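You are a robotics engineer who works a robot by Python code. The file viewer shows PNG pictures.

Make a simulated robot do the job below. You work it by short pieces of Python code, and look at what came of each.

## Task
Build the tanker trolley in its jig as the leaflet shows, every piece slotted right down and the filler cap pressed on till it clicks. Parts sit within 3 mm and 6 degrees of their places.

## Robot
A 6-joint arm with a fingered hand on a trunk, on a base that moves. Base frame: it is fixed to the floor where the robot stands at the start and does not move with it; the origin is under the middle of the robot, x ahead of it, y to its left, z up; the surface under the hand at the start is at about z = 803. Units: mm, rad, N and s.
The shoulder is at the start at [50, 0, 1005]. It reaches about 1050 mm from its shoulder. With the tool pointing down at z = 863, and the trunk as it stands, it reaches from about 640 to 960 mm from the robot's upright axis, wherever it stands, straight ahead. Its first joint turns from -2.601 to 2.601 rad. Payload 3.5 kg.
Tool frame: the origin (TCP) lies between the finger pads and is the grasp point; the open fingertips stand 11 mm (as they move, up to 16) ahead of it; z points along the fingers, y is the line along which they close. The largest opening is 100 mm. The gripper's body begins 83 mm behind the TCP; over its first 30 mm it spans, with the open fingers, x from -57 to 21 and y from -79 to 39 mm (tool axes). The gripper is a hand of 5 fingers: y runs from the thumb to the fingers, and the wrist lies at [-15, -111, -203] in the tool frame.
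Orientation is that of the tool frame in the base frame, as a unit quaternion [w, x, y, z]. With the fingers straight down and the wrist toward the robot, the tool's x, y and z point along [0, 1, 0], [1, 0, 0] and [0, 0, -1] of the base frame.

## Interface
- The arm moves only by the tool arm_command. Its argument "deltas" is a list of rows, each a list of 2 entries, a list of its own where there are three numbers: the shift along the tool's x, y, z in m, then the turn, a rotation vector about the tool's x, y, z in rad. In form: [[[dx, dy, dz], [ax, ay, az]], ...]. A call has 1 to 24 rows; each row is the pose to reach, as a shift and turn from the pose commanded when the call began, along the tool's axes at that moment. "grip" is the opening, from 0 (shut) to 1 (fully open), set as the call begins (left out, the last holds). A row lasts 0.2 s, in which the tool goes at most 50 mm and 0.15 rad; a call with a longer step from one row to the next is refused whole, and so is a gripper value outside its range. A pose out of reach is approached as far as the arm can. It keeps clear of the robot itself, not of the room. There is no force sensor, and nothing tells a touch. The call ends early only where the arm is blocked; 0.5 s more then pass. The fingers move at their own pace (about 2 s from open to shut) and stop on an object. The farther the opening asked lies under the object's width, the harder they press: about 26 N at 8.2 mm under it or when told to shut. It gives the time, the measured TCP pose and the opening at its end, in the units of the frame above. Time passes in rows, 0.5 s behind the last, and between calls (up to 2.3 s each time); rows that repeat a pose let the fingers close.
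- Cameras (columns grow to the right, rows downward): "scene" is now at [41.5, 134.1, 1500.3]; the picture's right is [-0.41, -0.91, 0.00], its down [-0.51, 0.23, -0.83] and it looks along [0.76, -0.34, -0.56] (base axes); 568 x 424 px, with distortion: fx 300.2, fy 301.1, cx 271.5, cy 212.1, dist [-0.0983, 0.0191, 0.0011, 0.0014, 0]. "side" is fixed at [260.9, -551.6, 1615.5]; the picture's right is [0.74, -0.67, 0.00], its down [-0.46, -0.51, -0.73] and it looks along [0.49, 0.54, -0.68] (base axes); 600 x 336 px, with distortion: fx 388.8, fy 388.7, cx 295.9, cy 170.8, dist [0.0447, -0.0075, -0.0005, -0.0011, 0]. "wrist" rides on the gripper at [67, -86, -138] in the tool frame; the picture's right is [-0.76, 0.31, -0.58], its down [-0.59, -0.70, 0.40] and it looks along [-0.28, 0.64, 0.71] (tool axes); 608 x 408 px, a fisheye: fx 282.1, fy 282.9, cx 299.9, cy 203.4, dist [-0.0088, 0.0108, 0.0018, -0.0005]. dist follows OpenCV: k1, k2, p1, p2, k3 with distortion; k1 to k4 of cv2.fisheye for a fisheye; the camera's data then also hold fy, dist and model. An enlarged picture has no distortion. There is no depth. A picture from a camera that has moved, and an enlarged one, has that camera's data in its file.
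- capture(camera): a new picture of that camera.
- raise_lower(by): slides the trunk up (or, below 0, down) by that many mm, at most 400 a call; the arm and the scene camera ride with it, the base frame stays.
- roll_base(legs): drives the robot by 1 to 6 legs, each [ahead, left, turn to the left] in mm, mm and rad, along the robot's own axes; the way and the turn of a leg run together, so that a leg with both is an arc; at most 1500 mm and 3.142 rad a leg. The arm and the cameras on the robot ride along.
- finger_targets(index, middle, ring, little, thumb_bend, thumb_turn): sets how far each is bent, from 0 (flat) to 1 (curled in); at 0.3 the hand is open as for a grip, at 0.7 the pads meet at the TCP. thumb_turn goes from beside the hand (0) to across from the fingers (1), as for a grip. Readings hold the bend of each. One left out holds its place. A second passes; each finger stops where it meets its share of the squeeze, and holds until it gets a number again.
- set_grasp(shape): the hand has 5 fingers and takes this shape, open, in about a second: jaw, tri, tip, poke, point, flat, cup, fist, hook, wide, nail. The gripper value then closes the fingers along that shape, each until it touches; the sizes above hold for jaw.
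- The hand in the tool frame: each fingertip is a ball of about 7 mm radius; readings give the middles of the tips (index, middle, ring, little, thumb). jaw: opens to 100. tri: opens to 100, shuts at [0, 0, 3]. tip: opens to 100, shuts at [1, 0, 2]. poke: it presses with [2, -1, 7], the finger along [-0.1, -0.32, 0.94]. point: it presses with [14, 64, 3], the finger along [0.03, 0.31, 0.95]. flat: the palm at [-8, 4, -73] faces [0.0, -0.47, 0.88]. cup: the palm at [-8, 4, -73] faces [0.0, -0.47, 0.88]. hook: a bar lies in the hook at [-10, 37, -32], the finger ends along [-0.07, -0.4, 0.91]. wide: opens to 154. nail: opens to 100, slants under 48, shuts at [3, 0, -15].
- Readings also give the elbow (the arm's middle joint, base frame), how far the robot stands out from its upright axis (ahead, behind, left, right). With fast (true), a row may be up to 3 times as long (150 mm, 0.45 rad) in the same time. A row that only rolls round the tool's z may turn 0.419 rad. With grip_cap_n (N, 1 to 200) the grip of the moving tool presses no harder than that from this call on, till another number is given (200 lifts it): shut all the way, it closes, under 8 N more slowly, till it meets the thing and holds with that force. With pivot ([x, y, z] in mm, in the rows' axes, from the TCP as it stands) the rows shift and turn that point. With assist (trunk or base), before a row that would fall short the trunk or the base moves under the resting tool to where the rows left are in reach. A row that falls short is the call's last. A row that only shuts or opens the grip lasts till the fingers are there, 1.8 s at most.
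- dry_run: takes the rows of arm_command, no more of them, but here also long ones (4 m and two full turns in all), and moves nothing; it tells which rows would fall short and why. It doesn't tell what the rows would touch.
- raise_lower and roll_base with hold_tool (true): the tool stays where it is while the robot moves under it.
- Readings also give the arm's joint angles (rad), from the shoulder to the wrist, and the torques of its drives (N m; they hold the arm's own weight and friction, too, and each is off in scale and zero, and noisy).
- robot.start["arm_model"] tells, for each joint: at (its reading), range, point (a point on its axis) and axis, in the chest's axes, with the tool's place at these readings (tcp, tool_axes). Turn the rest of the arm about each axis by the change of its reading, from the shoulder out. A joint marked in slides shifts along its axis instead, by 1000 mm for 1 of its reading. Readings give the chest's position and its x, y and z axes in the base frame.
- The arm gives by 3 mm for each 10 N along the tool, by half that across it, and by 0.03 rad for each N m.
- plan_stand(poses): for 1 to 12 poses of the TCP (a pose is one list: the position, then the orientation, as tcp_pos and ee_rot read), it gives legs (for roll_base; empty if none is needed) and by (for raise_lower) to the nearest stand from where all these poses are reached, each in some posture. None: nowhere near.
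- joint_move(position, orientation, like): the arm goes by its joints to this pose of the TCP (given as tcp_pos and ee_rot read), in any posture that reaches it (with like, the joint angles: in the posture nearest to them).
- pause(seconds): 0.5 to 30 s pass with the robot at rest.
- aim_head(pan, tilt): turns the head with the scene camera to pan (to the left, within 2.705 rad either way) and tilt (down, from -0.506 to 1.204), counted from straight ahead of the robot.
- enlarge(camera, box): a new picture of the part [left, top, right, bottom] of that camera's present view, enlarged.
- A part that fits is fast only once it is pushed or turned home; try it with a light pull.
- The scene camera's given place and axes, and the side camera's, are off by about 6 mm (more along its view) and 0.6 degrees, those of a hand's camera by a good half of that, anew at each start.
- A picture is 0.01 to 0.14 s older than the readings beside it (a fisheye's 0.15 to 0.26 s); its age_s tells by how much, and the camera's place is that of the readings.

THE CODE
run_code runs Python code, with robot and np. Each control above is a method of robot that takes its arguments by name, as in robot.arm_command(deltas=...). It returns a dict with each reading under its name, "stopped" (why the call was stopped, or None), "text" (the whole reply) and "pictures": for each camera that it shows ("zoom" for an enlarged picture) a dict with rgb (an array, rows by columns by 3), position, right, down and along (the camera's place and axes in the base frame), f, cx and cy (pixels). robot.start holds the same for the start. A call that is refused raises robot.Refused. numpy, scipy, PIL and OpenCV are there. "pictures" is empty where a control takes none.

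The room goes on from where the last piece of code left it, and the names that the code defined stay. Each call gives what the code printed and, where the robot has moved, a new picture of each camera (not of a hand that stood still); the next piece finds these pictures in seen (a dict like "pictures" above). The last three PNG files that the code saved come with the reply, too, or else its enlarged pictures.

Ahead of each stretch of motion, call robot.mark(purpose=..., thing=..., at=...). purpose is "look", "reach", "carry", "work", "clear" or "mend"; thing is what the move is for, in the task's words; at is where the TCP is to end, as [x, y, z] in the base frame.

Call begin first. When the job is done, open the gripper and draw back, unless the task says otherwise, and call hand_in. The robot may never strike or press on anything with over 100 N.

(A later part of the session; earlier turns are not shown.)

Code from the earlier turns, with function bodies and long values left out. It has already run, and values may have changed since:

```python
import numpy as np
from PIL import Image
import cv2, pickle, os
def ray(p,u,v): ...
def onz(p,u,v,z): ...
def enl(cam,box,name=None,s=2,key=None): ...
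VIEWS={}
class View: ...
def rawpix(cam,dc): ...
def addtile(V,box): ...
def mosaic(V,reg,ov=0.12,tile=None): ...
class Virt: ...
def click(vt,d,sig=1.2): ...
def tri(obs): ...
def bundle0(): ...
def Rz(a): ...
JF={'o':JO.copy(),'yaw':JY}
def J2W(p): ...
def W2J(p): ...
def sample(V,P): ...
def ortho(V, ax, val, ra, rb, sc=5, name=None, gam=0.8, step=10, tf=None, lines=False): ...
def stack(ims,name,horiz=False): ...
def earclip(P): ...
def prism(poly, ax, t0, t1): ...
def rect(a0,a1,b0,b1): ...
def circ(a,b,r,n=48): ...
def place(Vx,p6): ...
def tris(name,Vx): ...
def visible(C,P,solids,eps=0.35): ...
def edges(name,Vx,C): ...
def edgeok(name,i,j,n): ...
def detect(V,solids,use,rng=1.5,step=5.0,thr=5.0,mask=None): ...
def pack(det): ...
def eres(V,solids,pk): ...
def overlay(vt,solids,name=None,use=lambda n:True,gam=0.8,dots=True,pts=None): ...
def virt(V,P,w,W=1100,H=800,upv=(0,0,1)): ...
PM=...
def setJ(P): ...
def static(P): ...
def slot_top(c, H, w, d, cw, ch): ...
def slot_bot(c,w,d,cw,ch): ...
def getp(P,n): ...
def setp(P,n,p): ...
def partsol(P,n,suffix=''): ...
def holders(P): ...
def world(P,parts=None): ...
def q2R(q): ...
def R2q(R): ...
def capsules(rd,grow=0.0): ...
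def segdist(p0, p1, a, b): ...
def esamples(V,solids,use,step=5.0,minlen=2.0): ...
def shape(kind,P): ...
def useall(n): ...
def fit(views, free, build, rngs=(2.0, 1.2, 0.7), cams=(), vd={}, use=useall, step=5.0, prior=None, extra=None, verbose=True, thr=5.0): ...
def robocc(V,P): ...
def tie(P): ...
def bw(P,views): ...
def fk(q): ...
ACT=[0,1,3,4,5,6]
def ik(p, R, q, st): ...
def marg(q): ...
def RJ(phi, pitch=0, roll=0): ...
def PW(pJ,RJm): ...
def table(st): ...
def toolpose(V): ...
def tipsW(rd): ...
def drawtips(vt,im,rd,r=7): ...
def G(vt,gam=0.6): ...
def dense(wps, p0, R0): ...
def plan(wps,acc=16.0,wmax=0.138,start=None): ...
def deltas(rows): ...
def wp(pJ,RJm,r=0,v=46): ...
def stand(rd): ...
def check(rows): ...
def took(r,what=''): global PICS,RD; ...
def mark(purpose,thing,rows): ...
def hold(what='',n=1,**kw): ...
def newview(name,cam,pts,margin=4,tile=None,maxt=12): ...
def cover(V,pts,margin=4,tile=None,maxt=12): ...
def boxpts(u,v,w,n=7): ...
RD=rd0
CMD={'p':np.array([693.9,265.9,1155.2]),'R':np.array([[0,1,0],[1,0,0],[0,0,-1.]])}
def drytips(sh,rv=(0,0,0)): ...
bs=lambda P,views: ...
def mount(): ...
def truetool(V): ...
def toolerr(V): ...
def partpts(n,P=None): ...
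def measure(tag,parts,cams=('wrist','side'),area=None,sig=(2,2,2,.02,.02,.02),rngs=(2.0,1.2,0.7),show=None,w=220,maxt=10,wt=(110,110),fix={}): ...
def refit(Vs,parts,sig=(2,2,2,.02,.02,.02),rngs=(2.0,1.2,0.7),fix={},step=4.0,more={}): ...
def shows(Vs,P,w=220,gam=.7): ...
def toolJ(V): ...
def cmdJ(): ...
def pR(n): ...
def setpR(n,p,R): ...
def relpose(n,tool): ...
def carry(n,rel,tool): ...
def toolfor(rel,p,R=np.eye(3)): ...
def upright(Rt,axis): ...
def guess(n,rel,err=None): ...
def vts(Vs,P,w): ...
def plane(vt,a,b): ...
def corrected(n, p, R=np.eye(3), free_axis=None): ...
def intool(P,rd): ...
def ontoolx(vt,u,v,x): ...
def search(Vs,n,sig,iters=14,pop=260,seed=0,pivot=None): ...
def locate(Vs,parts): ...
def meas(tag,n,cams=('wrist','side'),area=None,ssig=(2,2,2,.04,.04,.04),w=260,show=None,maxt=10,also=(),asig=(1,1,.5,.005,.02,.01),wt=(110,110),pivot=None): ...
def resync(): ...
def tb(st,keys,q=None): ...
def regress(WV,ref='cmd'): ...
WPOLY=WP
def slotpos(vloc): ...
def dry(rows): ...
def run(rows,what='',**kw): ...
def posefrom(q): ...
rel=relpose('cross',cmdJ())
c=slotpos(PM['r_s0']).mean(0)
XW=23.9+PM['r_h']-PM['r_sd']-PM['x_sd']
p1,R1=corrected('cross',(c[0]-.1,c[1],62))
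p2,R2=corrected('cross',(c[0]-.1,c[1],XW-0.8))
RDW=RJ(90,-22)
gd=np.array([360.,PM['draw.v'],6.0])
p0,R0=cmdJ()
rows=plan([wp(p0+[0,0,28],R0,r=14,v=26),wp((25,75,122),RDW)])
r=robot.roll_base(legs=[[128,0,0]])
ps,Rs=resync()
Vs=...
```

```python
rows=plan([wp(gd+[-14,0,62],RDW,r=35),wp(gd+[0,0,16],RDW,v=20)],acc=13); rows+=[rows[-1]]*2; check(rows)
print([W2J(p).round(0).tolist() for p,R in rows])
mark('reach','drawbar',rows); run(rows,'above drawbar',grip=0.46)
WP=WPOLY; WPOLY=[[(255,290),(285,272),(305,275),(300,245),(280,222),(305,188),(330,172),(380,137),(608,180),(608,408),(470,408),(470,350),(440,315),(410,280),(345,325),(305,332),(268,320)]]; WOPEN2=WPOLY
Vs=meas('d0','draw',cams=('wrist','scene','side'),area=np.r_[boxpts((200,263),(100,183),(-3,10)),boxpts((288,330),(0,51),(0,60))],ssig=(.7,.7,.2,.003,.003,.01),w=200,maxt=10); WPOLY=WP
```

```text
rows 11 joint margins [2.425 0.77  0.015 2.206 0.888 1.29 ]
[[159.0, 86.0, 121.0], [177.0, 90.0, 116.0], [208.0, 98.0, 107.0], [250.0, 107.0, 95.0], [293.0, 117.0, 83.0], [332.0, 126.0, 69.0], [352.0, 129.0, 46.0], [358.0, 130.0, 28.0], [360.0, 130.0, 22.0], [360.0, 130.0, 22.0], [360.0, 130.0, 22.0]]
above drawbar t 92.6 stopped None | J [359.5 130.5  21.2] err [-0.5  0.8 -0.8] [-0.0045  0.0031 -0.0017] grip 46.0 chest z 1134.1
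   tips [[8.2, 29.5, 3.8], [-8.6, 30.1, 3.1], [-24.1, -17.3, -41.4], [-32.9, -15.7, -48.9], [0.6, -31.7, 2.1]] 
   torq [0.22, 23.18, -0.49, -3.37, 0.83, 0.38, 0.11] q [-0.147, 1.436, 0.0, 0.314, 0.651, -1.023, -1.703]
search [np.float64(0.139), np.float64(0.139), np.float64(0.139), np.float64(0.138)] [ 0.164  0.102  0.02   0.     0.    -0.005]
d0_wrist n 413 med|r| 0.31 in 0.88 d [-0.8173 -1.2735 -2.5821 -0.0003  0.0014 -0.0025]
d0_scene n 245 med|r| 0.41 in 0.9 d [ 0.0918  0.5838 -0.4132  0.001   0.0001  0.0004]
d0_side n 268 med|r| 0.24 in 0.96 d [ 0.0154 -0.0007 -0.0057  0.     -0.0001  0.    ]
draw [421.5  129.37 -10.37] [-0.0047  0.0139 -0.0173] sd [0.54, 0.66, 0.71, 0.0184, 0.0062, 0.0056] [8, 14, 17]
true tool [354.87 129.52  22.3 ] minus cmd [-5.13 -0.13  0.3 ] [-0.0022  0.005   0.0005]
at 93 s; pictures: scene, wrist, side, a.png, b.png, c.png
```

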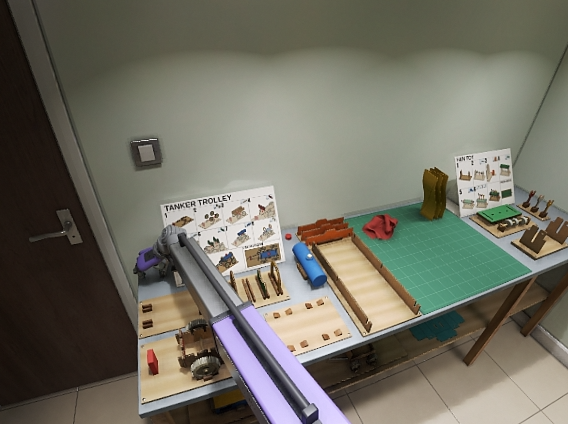

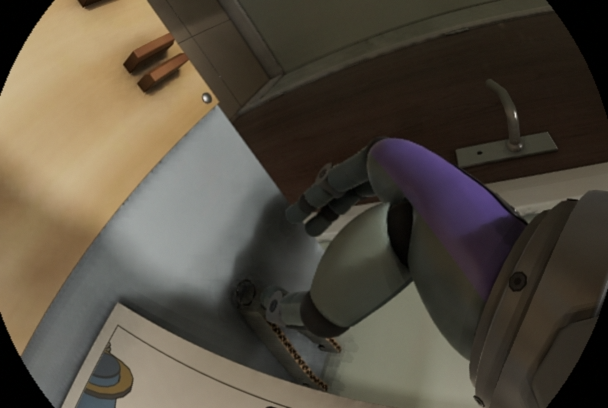

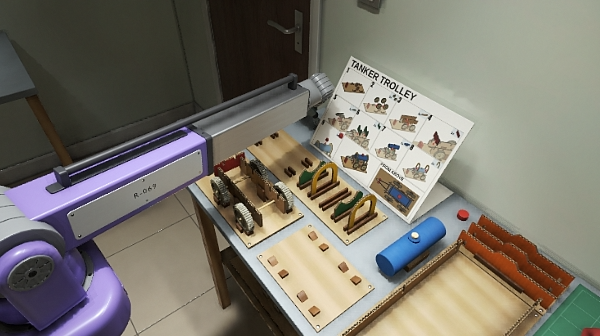

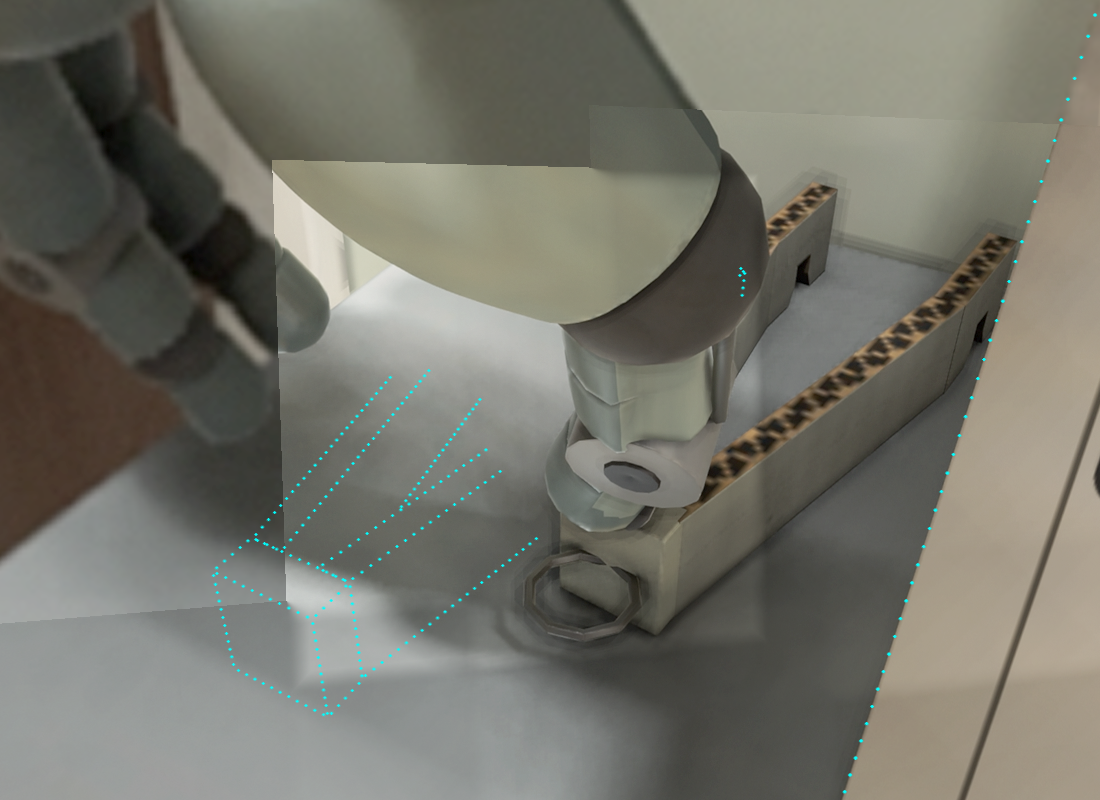

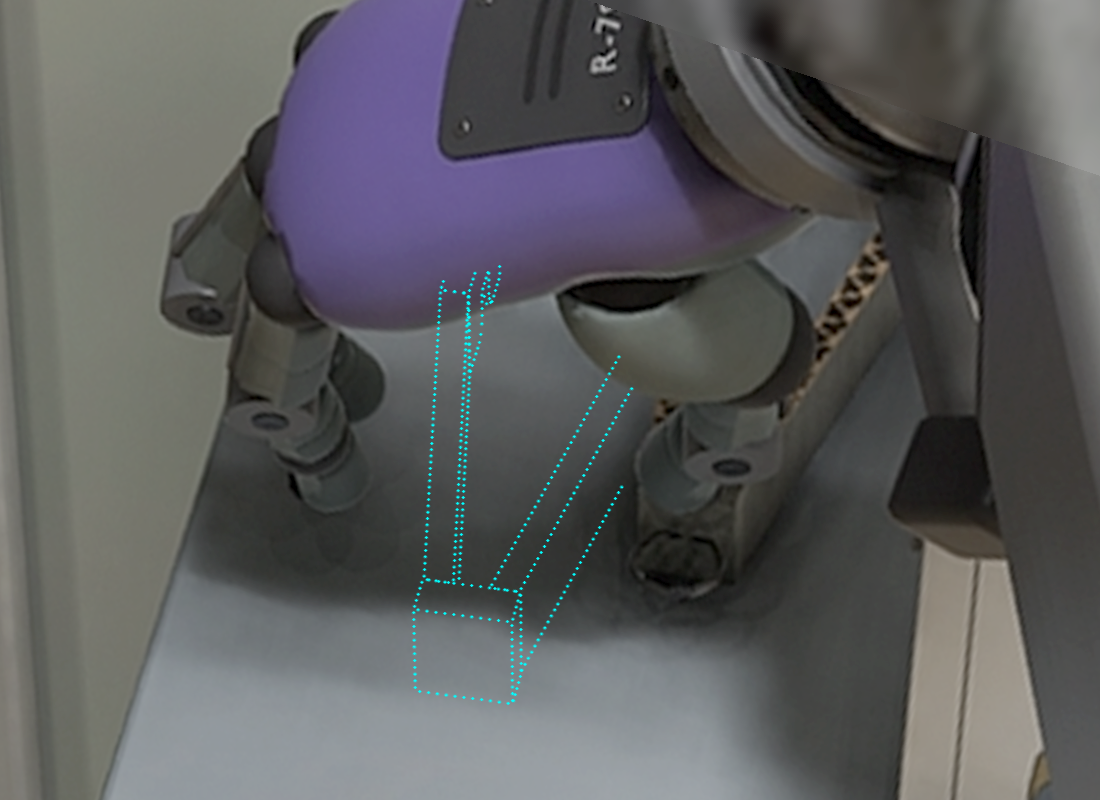

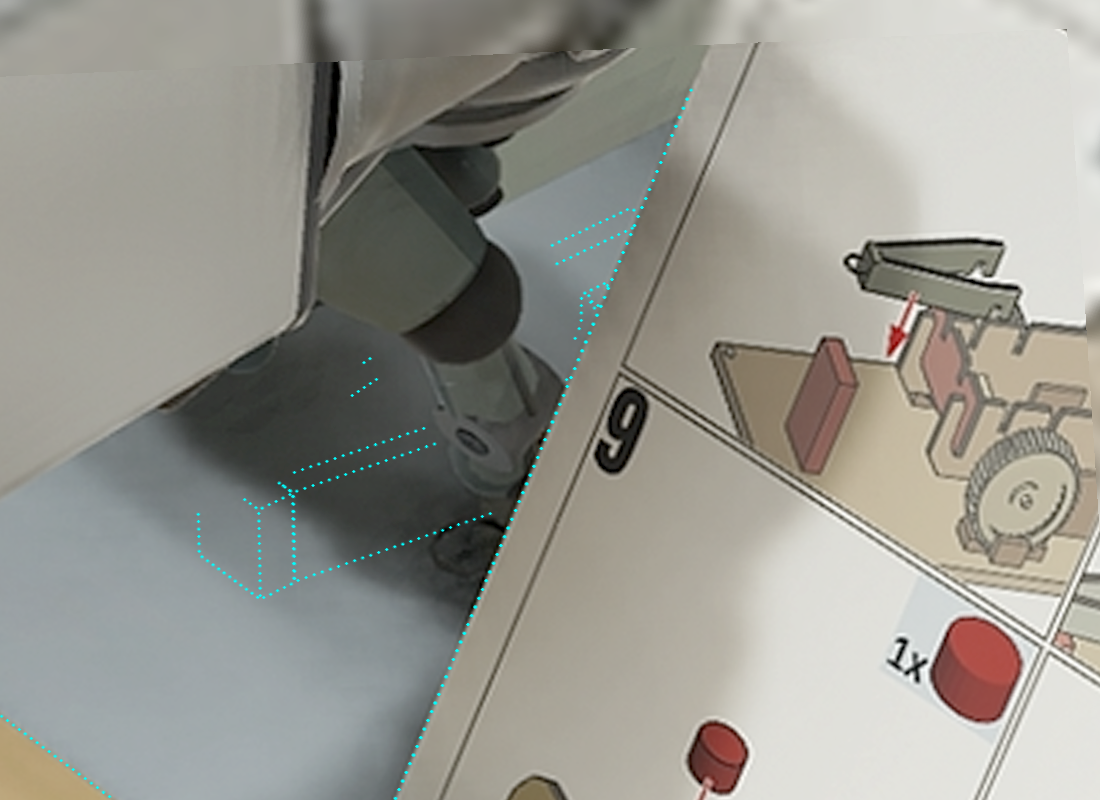

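```python
setp(PM,'draw',[420.6,129.75,-PM['jt'],0,0,0.001]); S_=world(PM)
ims=[]
for k in('x8_wrist','x8_side','x8_scene','x7_wrist','x7_side','x7_scene'):
    vt=virt(VIEWS[k],J2W((370,115,0)),220,500,400); ims.append(overlay(vt,S_,use=lambda n:n.startswith('draw'),gam=.7))
Image.fromarray(np.vstack([np.hstack(ims[:3]),np.hstack(ims[3:])])).save('a.png')
Vd=newview('d0b_wrist','wrist',np.r_[boxpts((330,470),(50,130),(-8,12)),boxpts((200,263),(100,183),(-3,10)),boxpts((288,330),(0,51),(0,60))],tile=(100,100),maxt=12); Vd.poly=WOPEN2; Vd.d=Vs[0].d.copy()
vd1=virt(Vd,J2W((390,90,0)),150); vd1.save('b.png',gam=.7)
vd2=virt(Vs[1],J2W((390,90,0)),150); vd2.save('c.png',gam=.6)
```

```text
at 93 s; pictures: a.png, b.png, c.png
```

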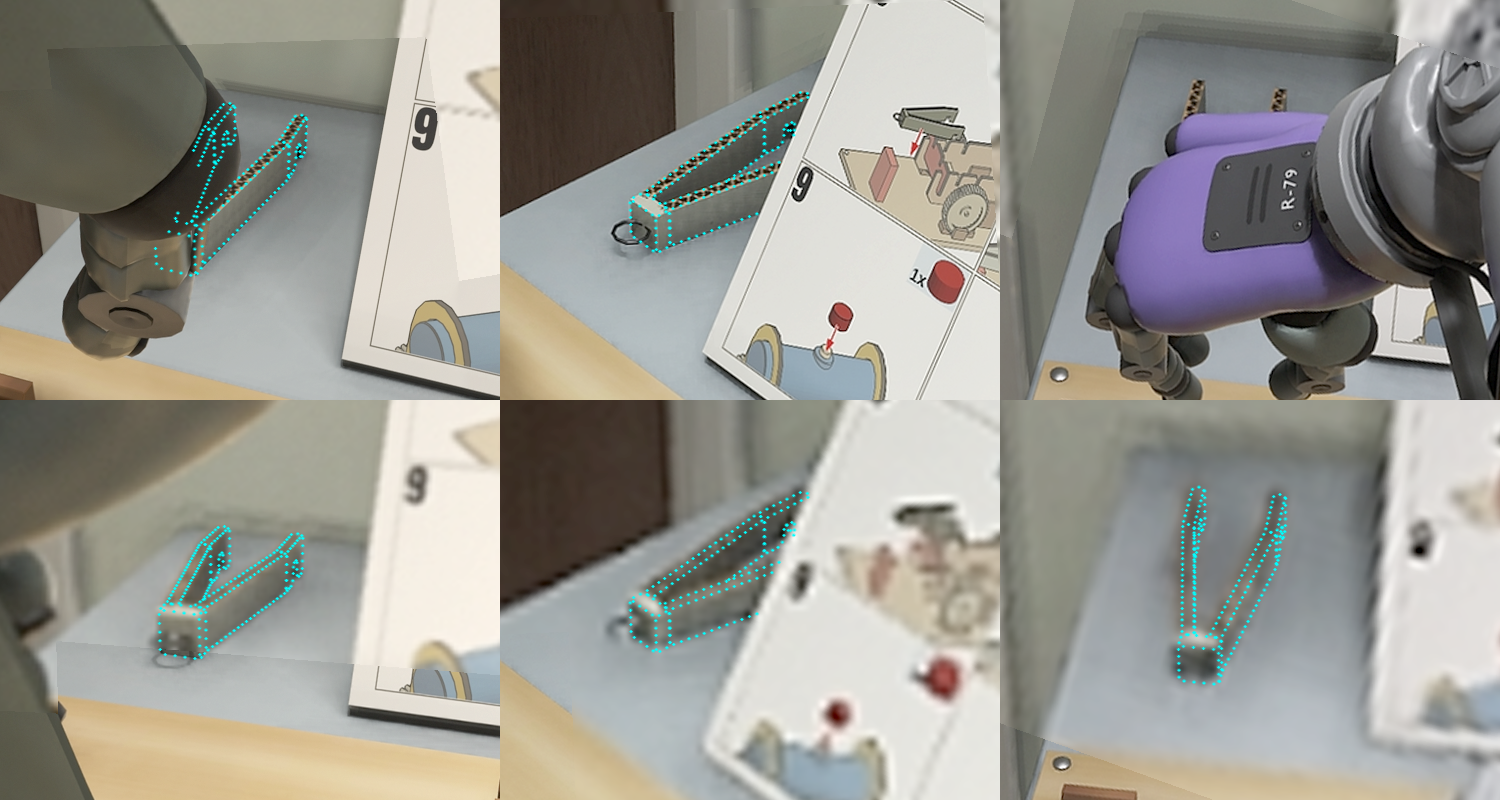

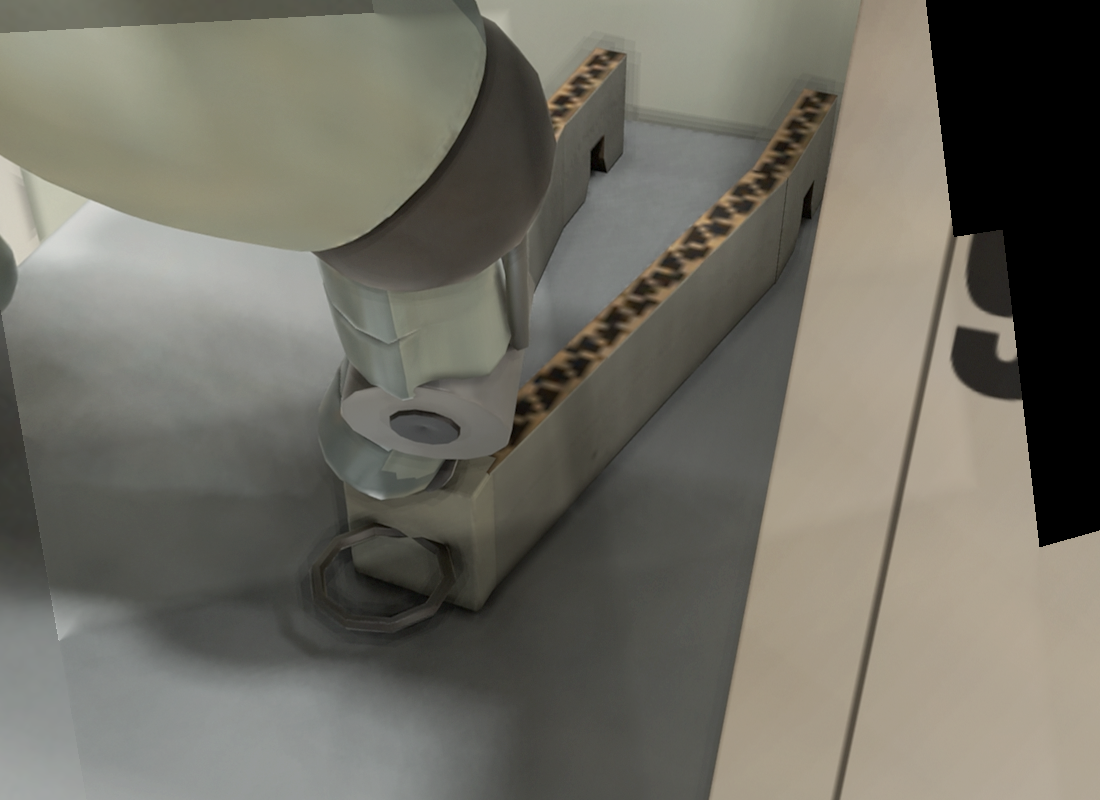

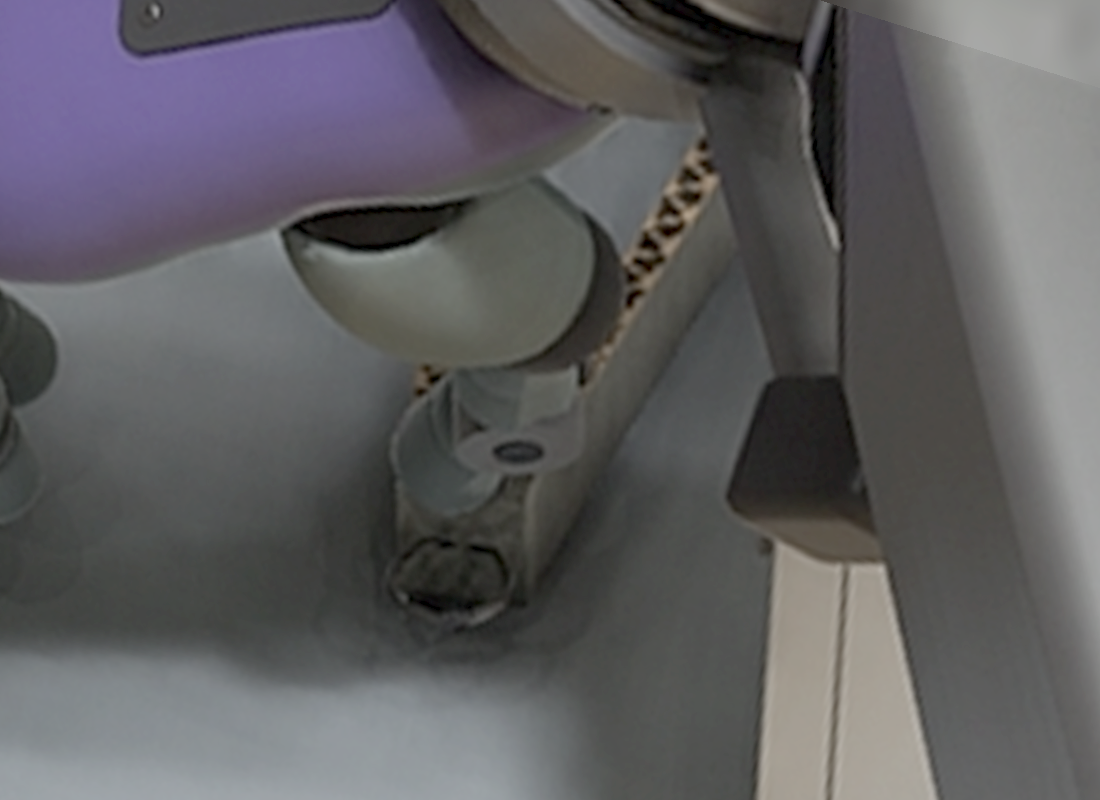

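```python
zt=PM['jz']-PM['jt']; H=PM['d_h']
nb=W2J(vd1.onz(480,610,zt)); e1=W2J(vd1.onz(822,92,zt+H)); e2=W2J(vd1.onz(612,51,zt+H)); print(nb,e1,e2,np.linalg.norm(e1-e2))
print('scene nose',W2J(vd2.onz(527,605,zt)),W2J(tri([(Vd,vd1.dirs(480,610)),(Vs[1],vd2.dirs(527,605))])))
em=(e1+e2)/2; ang=np.arctan2(em[1]-nb[1],em[0]-nb[0])-np.arctan2(PM['d_n'],PM['d_u3']-PM['d_u0']); o=nb-Rz(ang)@[PM['d_u0'],-PM['d_n'],0]
setp(PM,'draw',[o[0],o[1],-PM['jt'],0,0,ang]); print(getp(PM,'draw'))
Vs=[Vd,Vs[1]]; Vd.poly=[[(262,290),(285,285),(305,285),(308,262),(325,235),(300,240),(280,222),(305,188),(330,172),(380,137),(608,180),(608,408),(470,408),(470,350),(440,315),(410,280),(345,325),(325,337),(300,328),(266,320)]]
search(Vs[:1],'draw',(2,2,.5,.005,.005,.03)); refit(Vs,['draw'],sig=(2,2,1,.02,.02,.03),rngs=(1.2,.7,.6),step=2.5,more={'d_sd':2,'d_h':.5,'d_u3':.7,'d_u2':.7}); shows(Vs,J2W((400,90,0)),170)
print({k:PM[k] for k in('d_sd','d_h','d_u3','d_u2')})
pt_,Rt_=toolJ(Vd); print('tips J',(pt_+np.array(RD['fingertips'])@Rt_.T).round(1)); p,R=pR('draw'); print('nose',p+R@[PM['d_u0'],0,0])
```

```text
[358.18065321  88.70787385  -8.47770013] [467.82959298  67.53820475  11.00084875] [471.41854675 105.01321098  11.00084875] 37.646469699160434
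scene nose [358.17733981  88.81486872  -8.47770013] [358.4998426   88.84590094  -8.82082625]
[457.84429672  87.54903404  -8.47770013   0.           0.          -0.09851699]
search [np.float64(0.545), np.float64(0.544), np.float64(0.543), np.float64(0.543)] [ 0.091  0.057 -0.07   0.    -0.001 -0.007]
d0b_wrist n 647 med|r| 0.45 in 0.81 d [-0.9381 -1.2323 -2.5942 -0.0007  0.0007 -0.0025]
d0_scene n 306 med|r| 0.45 in 0.9 d [ 0.0517  0.5581 -0.5073  0.001  -0.0001  0.0002]
draw [456.5   87.45  -8.7 ] [ 0.0025  0.0047 -0.1008] sd [0.4, 0.17, 0.4, 0.0036, 0.0033, 0.0017] [249, 29]
true tool [354.9  129.54  22.28] minus cmd [-5.1  -0.11  0.28] [-0.0015  0.0047  0.0006]
{'d_sd': 9.472838395141263, 'd_h': 19.80011319987087, 'd_u3': 12.992482482965565, 'd_u2': -16.21166461439051}
tips J [[348.7 159.   15.7]
 [364.  159.7  22.5]
 [362.  112.3  69.7]
 [367.4 113.9  79.9]
 [355.1  97.8  20.2]]
nose [357.71493901  97.43532257  -8.22612917]
at 93 s; pictures: a.png, b.png
```

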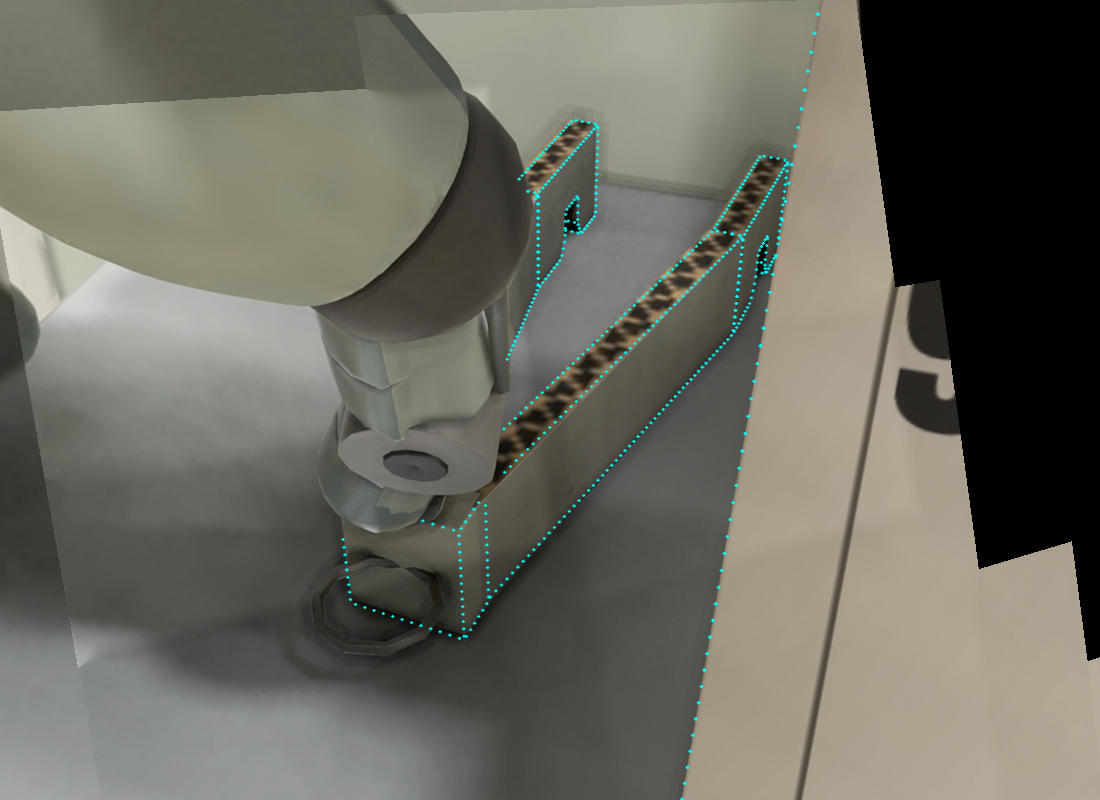

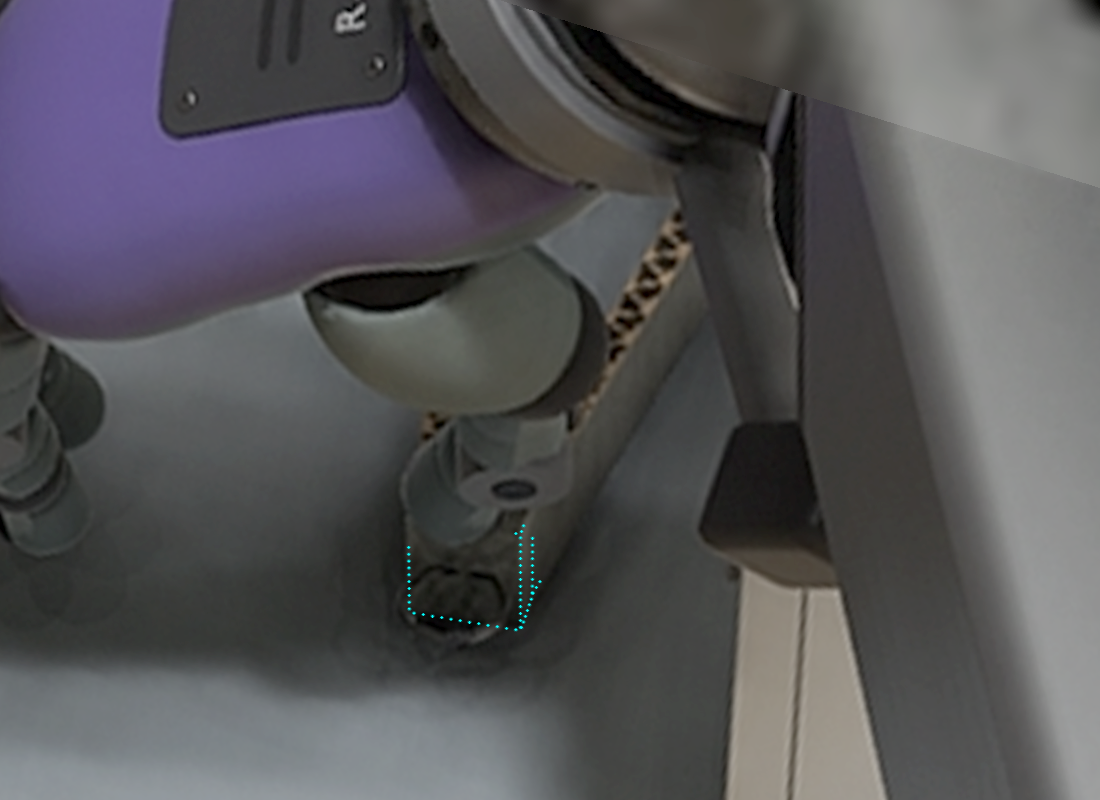

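```python
def handpts(op=46):
    ty=-(op/2+8.7); tip=np.array([0.5,ty,2.5]); ip=np.array([0,-20.5+0.72*(ty+8.7)-6,-20]); mcp=np.array([0,-37+0.3*(ty+8.7)-3,-49]); base=np.array([0,-54,-102]); L=[]
    for a,b,r0,r1 in((tip,ip,7.5,9.5),(ip,mcp,9,12),(mcp,base,13,18)):
        for t in np.linspace(0,1,6): L.append((a+(b-a)*t,r0+(r1-r0)*t))
    for x,pip,mc in((8.5,(8.5,17+op*.42,-36),(9,29,-83)),(-9,(-9,33+op*.42,-37),(-9,31,-78))):
        f=np.array([x,op/2+7,3.5])
        for a,b,r0,r1 in((f,np.array(pip),7,9.5),(np.array(pip),np.array(mc),9.5,10)):
            for t in np.linspace(0,1,6): L.append((a+(b-a)*t,r0+(r1-r0)*t))
    for p in((-26,15,-28),(-25,-2,-33),(-24,-17,-41),(-44,8,-46),(-38,-6,-48),(-27,25,-75),(-45,13,-72),(-47,-10,-90),(-45,-35,-112),(10,0,-100),(10,-30,-118)): L.append((np.array(p,float),11))
    for c_ in((-15,-60,-135),(-15,-72,-151)):
        for a in np.linspace(0,2*np.pi,16,endpoint=False): L.append((np.array(c_)+36*(np.cos(a)*np.array([1,0,0])+np.sin(a)*np.array([0,-.8,.6])),3))
    L+=[(np.array([-15,-111,-203.]),66),(np.array([70,-93,-146.]),28)]
    return np.array([l[0] for l in L]),np.array([l[1] for l in L])
def leafdist(pJ,RJm,op=46):
    P,r=handpts(op); P=pJ+P@RJm.T; a=np.array([PM['l_u0'],PM['l_w0']]); b=np.array([PM['l_u1'],PM['l_w1']]); d=b-a
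    t=np.clip((P[:,[0,2]]-a)@d/(d@d),0,1); q=a+t[:,None]*d; dv=P[:,1]-np.clip(P[:,1],PM['l_v0'],PM['l_v1']); D=np.sqrt(((P[:,[0,2]]-q)**2).sum(1)+dv**2)-r
    return round(D.min(),1),handpts(op)[0][D.argmin()].round(0).tolist()
def rowsleaf(rows,op=46): return min(leafdist(W2J(p),Rz(JF['yaw']).T@R,op) for p,R in rows)
print('now',leafdist(*cmdJ()))
p,R=pR('draw'); print('direct grasp',leafdist(p+R@[-60,0,14.5],RJ(84,-22)),leafdist(p+R@[-84,0,14.5],RJ(84,-28)))
TH=np.array([0.6,-31.7,2.1]); hk=p+R@[-48,0.5,0]; hk[2]=11.5
for ph,pi in((56,-30),(56,-34),(62,-30),(50,-30)):
    Rh=RJ(ph,pi); t=hk-Rh@TH; q=ik(*PW(t,Rh),np.array(RD['joint angles']),stand(RD)); print(ph,pi,t.round(0),leafdist(t,Rh),marg(q)[ACT].round(3),(t+Rh@[8.2,29.5,3.8]).round(0))
print(RD['joint angles'],ik(CMD['p'],CMD['R'],np.array(RD['joint angles']),stand(RD)).round(3))
```

```text
now (np.float64(14.1), [0.0, -50.0, -70.0])
direct grasp (np.float64(-13.4), [0.0, -54.0, -102.0]) (np.float64(-12.0), [0.0, -51.0, -81.0])
56 -30 [426. 119.  14.] (np.float64(14.1), [-40.0, -80.0, -120.0]) [2.355 0.748 0.005 2.742 1.396 2.071] [438. 147.   6.]
56 -34 [426. 119.  14.] (np.float64(20.9), [-40.0, -80.0, -120.0]) [2.343 0.739 0.011 2.819 1.451 2.101] [439. 147.   6.]
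62 -30 [423. 121.  14.] (np.float64(8.5), [-40.0, -80.0, -120.0]) [2.371 0.748 0.006 2.598 1.373 1.871] [432. 150.   6.]
50 -30 [429. 117.  14.] (np.float64(19.7), [-40.0, -80.0, -120.0]) [2.34  0.749 0.002 2.832 1.401 2.278] [444. 143.   6.]
[-0.147, 1.436, 0.0, 0.314, 0.651, -1.023, -1.703] [-0.137  1.434  0.     0.317  0.656 -1.023 -1.711]
at 93 s; pictures: none, as the robot has not moved
```

```python
vt=virt(Vs[1],J2W((360,125,10)),150); im=drawtips(vt,overlay(vt,world(PM),use=useall,gam=.55),RD)
for P in J2W(pt_+np.array(RD['fingertips'])@Rt_.T):
    q_=vt.proj(P); cv2.circle(im,(int(q_[0]),int(q_[1])),int(7/vt.mmpp),(255,0,0),1,cv2.LINE_AA)
Image.fromarray(im).save('a.png')
vt=virt(VIEWS['d0_side'],J2W((360,110,10)),150); im=drawtips(vt,overlay(vt,world(PM),use=useall,gam=.55),RD)
for P in J2W(pt_+np.array(RD['fingertips'])@Rt_.T):
    q_=vt.proj(P); cv2.circle(im,(int(q_[0]),int(q_[1])),int(7/vt.mmpp),(255,0,0),1,cv2.LINE_AA)
Image.fromarray(im).save('b.png')
```

```text
at 93 s; pictures: a.png, b.png
```

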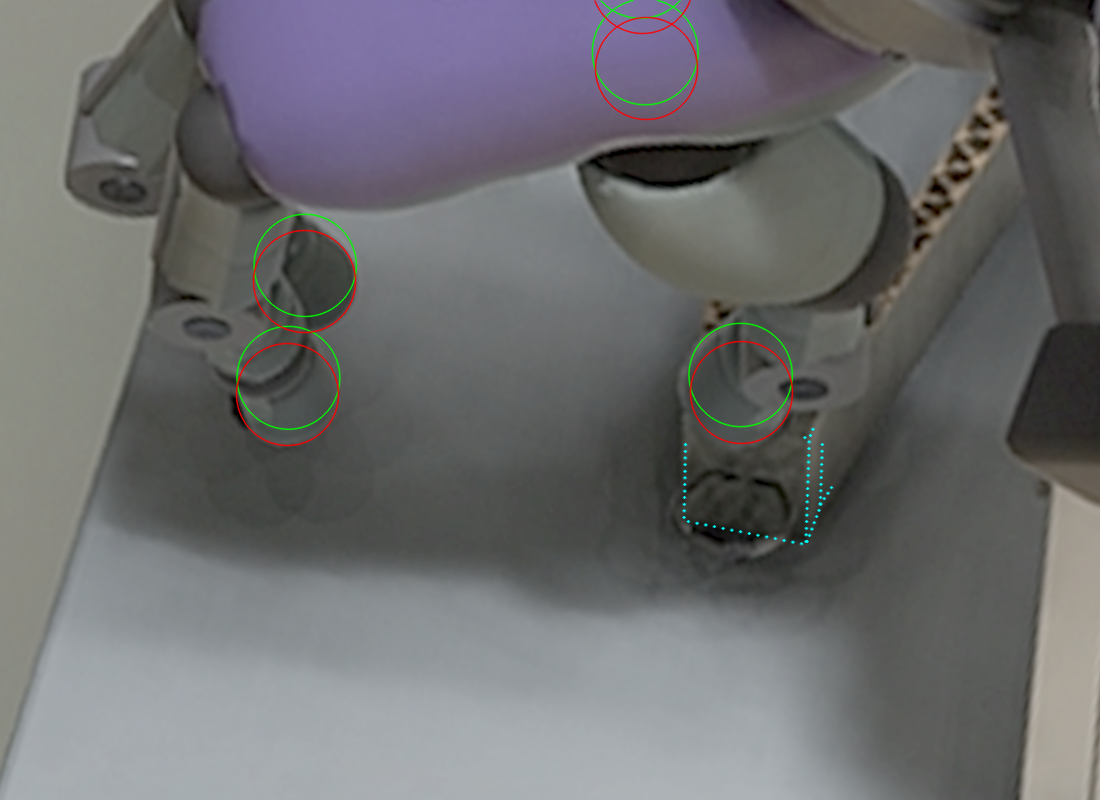

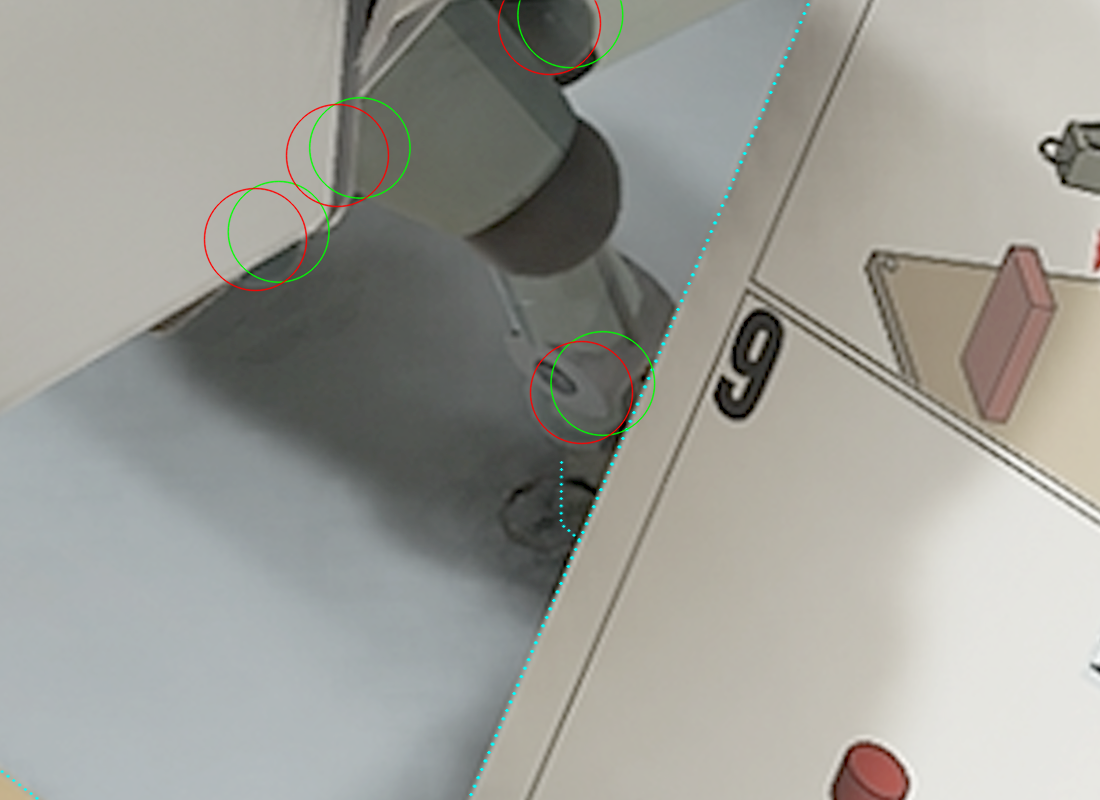

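```python
ERR=np.array([-5.0,-0.1,0.3]); Rh=RJ(57,-35); p,R=pR('draw'); hk=p+R@[-51,0.4,0]; hk[2]=11.0
def thumbat(t,Rm): return np.array(t,float)-Rm@TH-ERR
p0,R0=cmdJ()
rows=plan([wp(p0+[0,0,9],R0,r=6,v=12),wp(thumbat(hk+[0,0,19],Rh),Rh,r=8,v=16),wp(thumbat(hk,Rh),Rh,v=7)],acc=10); rows+=[rows[-1]]*2; check(rows); print(rowsleaf(rows))
print([(W2J(p)+ERR+(Rz(JF['yaw']).T@R)@TH).round(0).tolist() for p,R in rows])
mark('mend','drawbar',rows); run(rows,'hook')
WP=WPOLY; WPOLY=Vd.poly
Vs=meas('d1','draw',cams=('wrist','scene'),area=np.r_[boxpts((200,263),(100,183),(-3,10)),boxpts((288,360),(0,51),(0,120))],ssig=(1.5,1.5,.2,.003,.003,.02),w=170,maxt=10); WPOLY=WP
pt_,Rt_=toolJ(Vs[0]); p,R=pR('draw'); print('thumb in drawbar frame',R.T@(pt_+Rt_@np.array(RD['fingertips'][4])-p))
```

```text
rows 13 joint margins [2.343 0.735 0.011 2.209 0.979 1.295]
(np.float64(14.6), [0.0, -50.0, -70.0])
[[355.0, 98.0, 25.0], [359.0, 97.0, 29.0], [364.0, 96.0, 30.0], [372.0, 95.0, 30.0], [383.0, 94.0, 30.0], [393.0, 93.0, 30.0], [400.0, 93.0, 30.0], [402.0, 93.0, 29.0], [406.0, 93.0, 23.0], [406.0, 93.0, 16.0], [406.0, 93.0, 11.0], [406.0, 93.0, 11.0], [406.0, 93.0, 11.0]]
hook t 95.4 stopped None | J [427.7 119.   11.5] err [ 0.2 -1.  -1.3] [-0.0024  0.0046  0.0044] grip 46.2 chest z 1134.0
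   tips [[8.2, 29.5, 3.8], [-8.6, 30.1, 3.1], [-24.1, -17.3, -41.4], [-32.9, -15.7, -48.9], [0.6, -31.7, 2.1]] 
   torq [0.47, 23.15, -0.39, -3.96, 0.26, 1.02, 0.05] q [-0.23, 1.401, 0.0, 0.319, 0.052, -0.55, -0.929]
search [np.float64(0.638), np.float64(0.615), np.float64(0.613), np.float64(0.609)] [ 5.     1.43   0.062 -0.001  0.002 -0.005]
d1_wrist n 188 med|r| 0.83 in 0.71 d [ 1.5437 -0.1838  2.5425  0.0008 -0.0021 -0.0009]
d1_scene n 210 med|r| 0.45 in 0.89 d [ 0.0158  0.5216 -0.317   0.001   0.0002  0.0004]
draw [460.93  88.84  -8.6 ] [-0.0105  0.0141 -0.1039] sd [0.55, 0.97, 1.18, 0.0057, 0.0047, 0.0038] [182, 0]
true tool [430.37 121.21  11.78] minus cmd [ 2.9   1.16 -0.99] [-0.0017  0.0049  0.0031]
thumb in drawbar frame [-47.69751837   0.2194469   17.79676537]
at 95 s; pictures: scene, wrist, side, a.png, b.png
```

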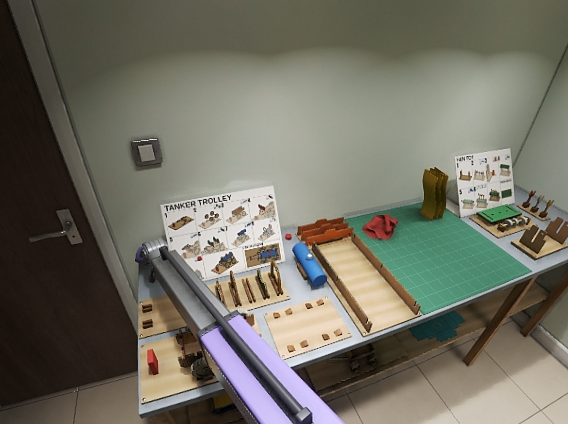

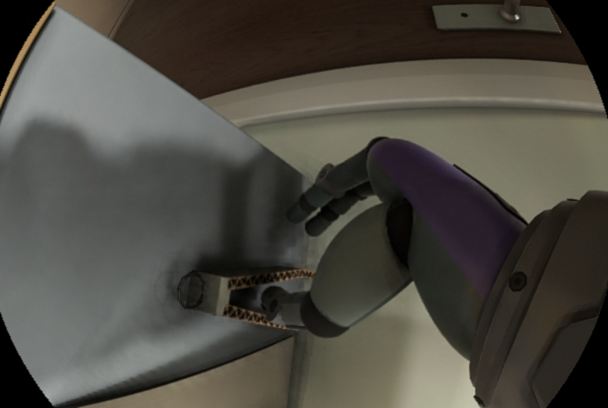

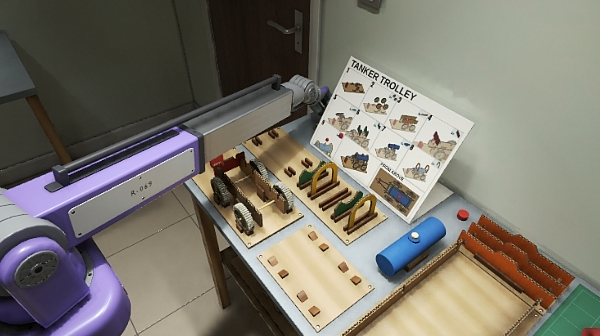

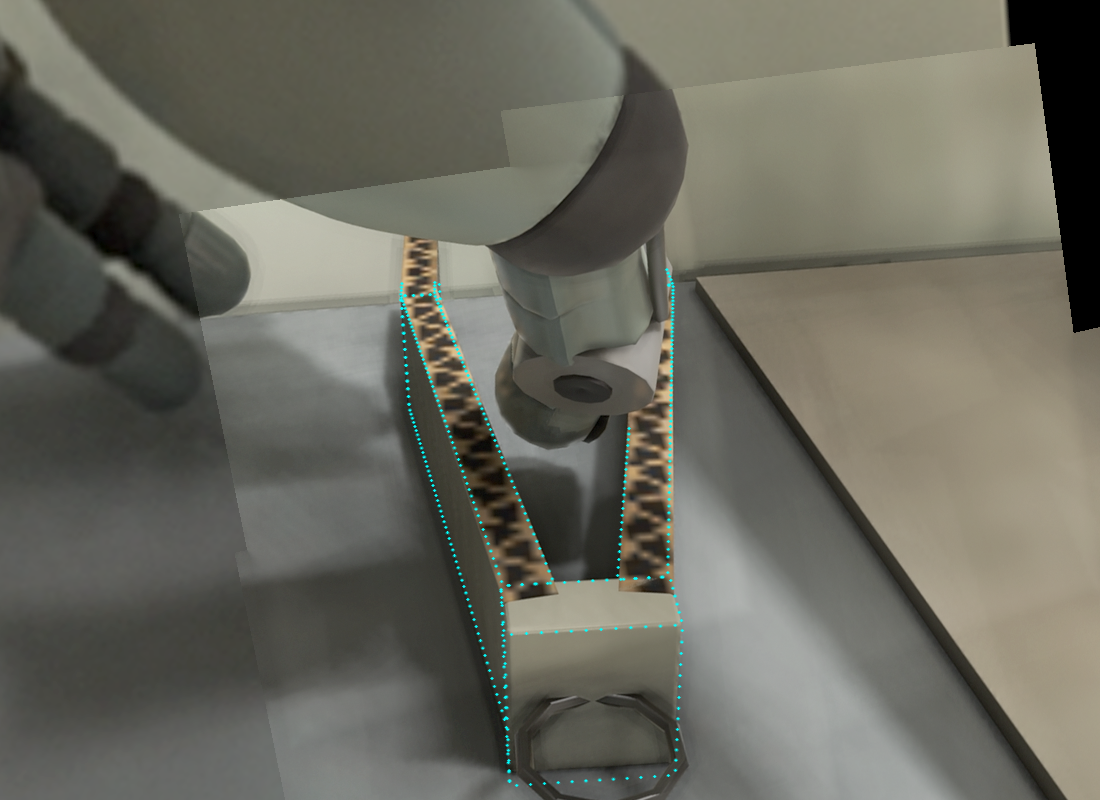

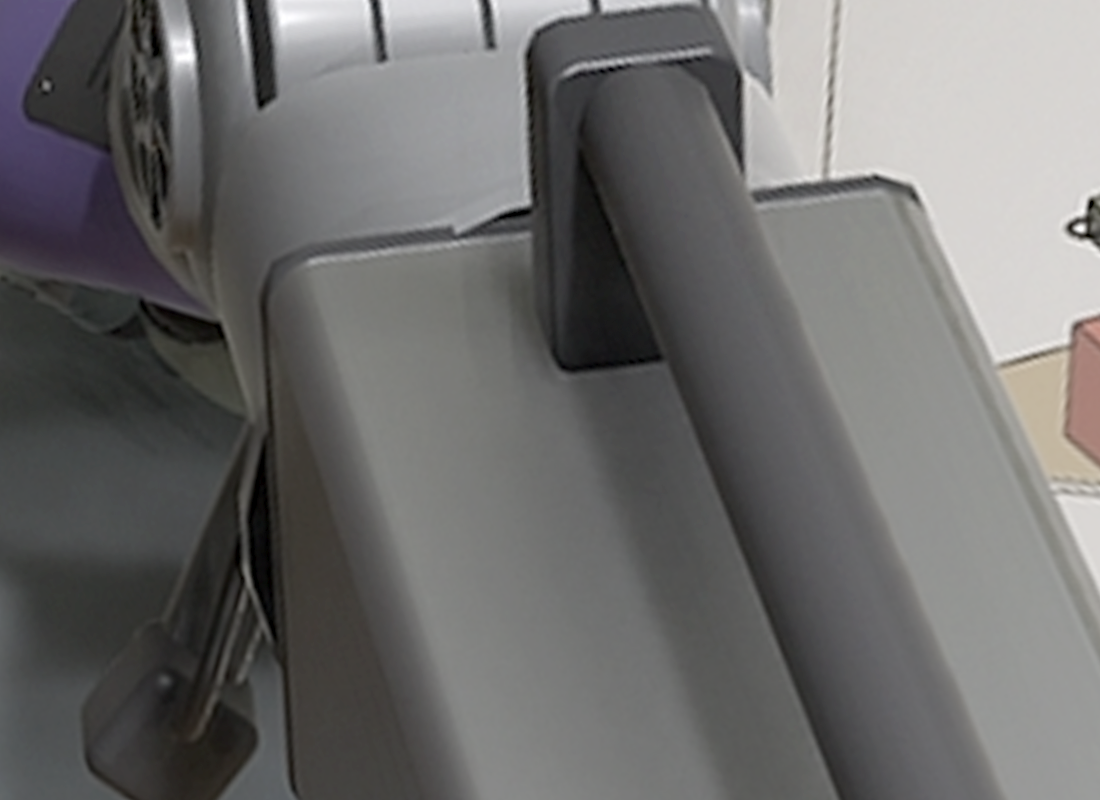

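```python
import inspect
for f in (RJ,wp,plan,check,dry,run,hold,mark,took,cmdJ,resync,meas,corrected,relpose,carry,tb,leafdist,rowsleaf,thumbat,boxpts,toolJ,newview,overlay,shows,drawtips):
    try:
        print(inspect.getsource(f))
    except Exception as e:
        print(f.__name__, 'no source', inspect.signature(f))
print(cmdJ(), getp('draw'))
print({k:v for k,v in RD.items() if k not in('text','pictures')})
```

```text
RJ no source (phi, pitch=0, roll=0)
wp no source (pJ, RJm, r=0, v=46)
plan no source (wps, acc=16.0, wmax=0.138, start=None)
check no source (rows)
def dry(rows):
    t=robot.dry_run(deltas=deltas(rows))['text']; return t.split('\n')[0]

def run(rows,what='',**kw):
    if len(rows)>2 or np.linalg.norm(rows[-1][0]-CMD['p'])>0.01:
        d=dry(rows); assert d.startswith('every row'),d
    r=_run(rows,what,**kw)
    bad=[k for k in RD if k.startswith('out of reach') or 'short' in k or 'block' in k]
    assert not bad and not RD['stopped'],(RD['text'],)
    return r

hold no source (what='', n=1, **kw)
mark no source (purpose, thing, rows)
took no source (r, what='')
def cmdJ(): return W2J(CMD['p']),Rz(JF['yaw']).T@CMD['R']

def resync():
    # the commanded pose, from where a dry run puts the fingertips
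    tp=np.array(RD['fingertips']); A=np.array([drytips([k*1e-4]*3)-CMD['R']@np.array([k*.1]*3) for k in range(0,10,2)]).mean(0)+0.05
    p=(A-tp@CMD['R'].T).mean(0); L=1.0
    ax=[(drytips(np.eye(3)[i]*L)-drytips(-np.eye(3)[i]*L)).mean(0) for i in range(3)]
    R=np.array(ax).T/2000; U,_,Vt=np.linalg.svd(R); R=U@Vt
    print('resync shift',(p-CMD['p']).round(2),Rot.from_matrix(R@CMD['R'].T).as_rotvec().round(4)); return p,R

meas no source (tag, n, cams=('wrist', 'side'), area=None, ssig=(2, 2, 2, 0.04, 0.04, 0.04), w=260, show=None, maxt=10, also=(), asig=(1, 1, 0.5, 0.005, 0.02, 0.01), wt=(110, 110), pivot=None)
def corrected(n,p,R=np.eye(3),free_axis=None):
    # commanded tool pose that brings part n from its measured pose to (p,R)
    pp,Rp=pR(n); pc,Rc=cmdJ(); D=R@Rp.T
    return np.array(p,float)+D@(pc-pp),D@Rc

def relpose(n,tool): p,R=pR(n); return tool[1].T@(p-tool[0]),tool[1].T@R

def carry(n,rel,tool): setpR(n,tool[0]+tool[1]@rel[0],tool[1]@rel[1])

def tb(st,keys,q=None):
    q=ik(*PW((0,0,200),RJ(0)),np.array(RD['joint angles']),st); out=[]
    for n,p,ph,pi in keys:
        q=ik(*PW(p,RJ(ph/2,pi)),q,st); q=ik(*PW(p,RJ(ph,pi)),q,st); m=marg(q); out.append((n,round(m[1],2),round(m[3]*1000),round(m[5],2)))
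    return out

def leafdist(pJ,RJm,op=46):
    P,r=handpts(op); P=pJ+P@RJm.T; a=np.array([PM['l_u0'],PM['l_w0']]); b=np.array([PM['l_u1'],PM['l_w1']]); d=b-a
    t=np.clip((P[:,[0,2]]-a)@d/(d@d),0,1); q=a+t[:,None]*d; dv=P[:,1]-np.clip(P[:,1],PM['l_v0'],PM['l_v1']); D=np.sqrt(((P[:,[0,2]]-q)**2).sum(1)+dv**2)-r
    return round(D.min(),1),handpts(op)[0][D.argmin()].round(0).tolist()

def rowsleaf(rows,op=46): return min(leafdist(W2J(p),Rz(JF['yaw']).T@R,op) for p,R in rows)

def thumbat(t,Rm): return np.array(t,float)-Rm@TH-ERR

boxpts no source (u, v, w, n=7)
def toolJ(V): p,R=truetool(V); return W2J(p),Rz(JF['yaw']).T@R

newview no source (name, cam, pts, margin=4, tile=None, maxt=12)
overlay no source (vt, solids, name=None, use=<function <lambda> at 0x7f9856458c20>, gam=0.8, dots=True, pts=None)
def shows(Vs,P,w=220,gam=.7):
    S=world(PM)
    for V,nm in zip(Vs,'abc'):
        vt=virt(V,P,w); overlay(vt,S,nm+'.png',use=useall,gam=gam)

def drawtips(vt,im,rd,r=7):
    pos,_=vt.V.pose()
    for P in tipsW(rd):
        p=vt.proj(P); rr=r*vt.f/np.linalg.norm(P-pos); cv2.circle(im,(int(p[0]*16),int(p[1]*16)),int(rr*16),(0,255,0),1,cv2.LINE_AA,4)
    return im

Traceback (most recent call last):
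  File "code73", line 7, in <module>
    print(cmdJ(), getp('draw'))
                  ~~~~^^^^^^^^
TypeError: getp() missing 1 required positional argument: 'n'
at 95 s; pictures: none, as the robot has not moved
```

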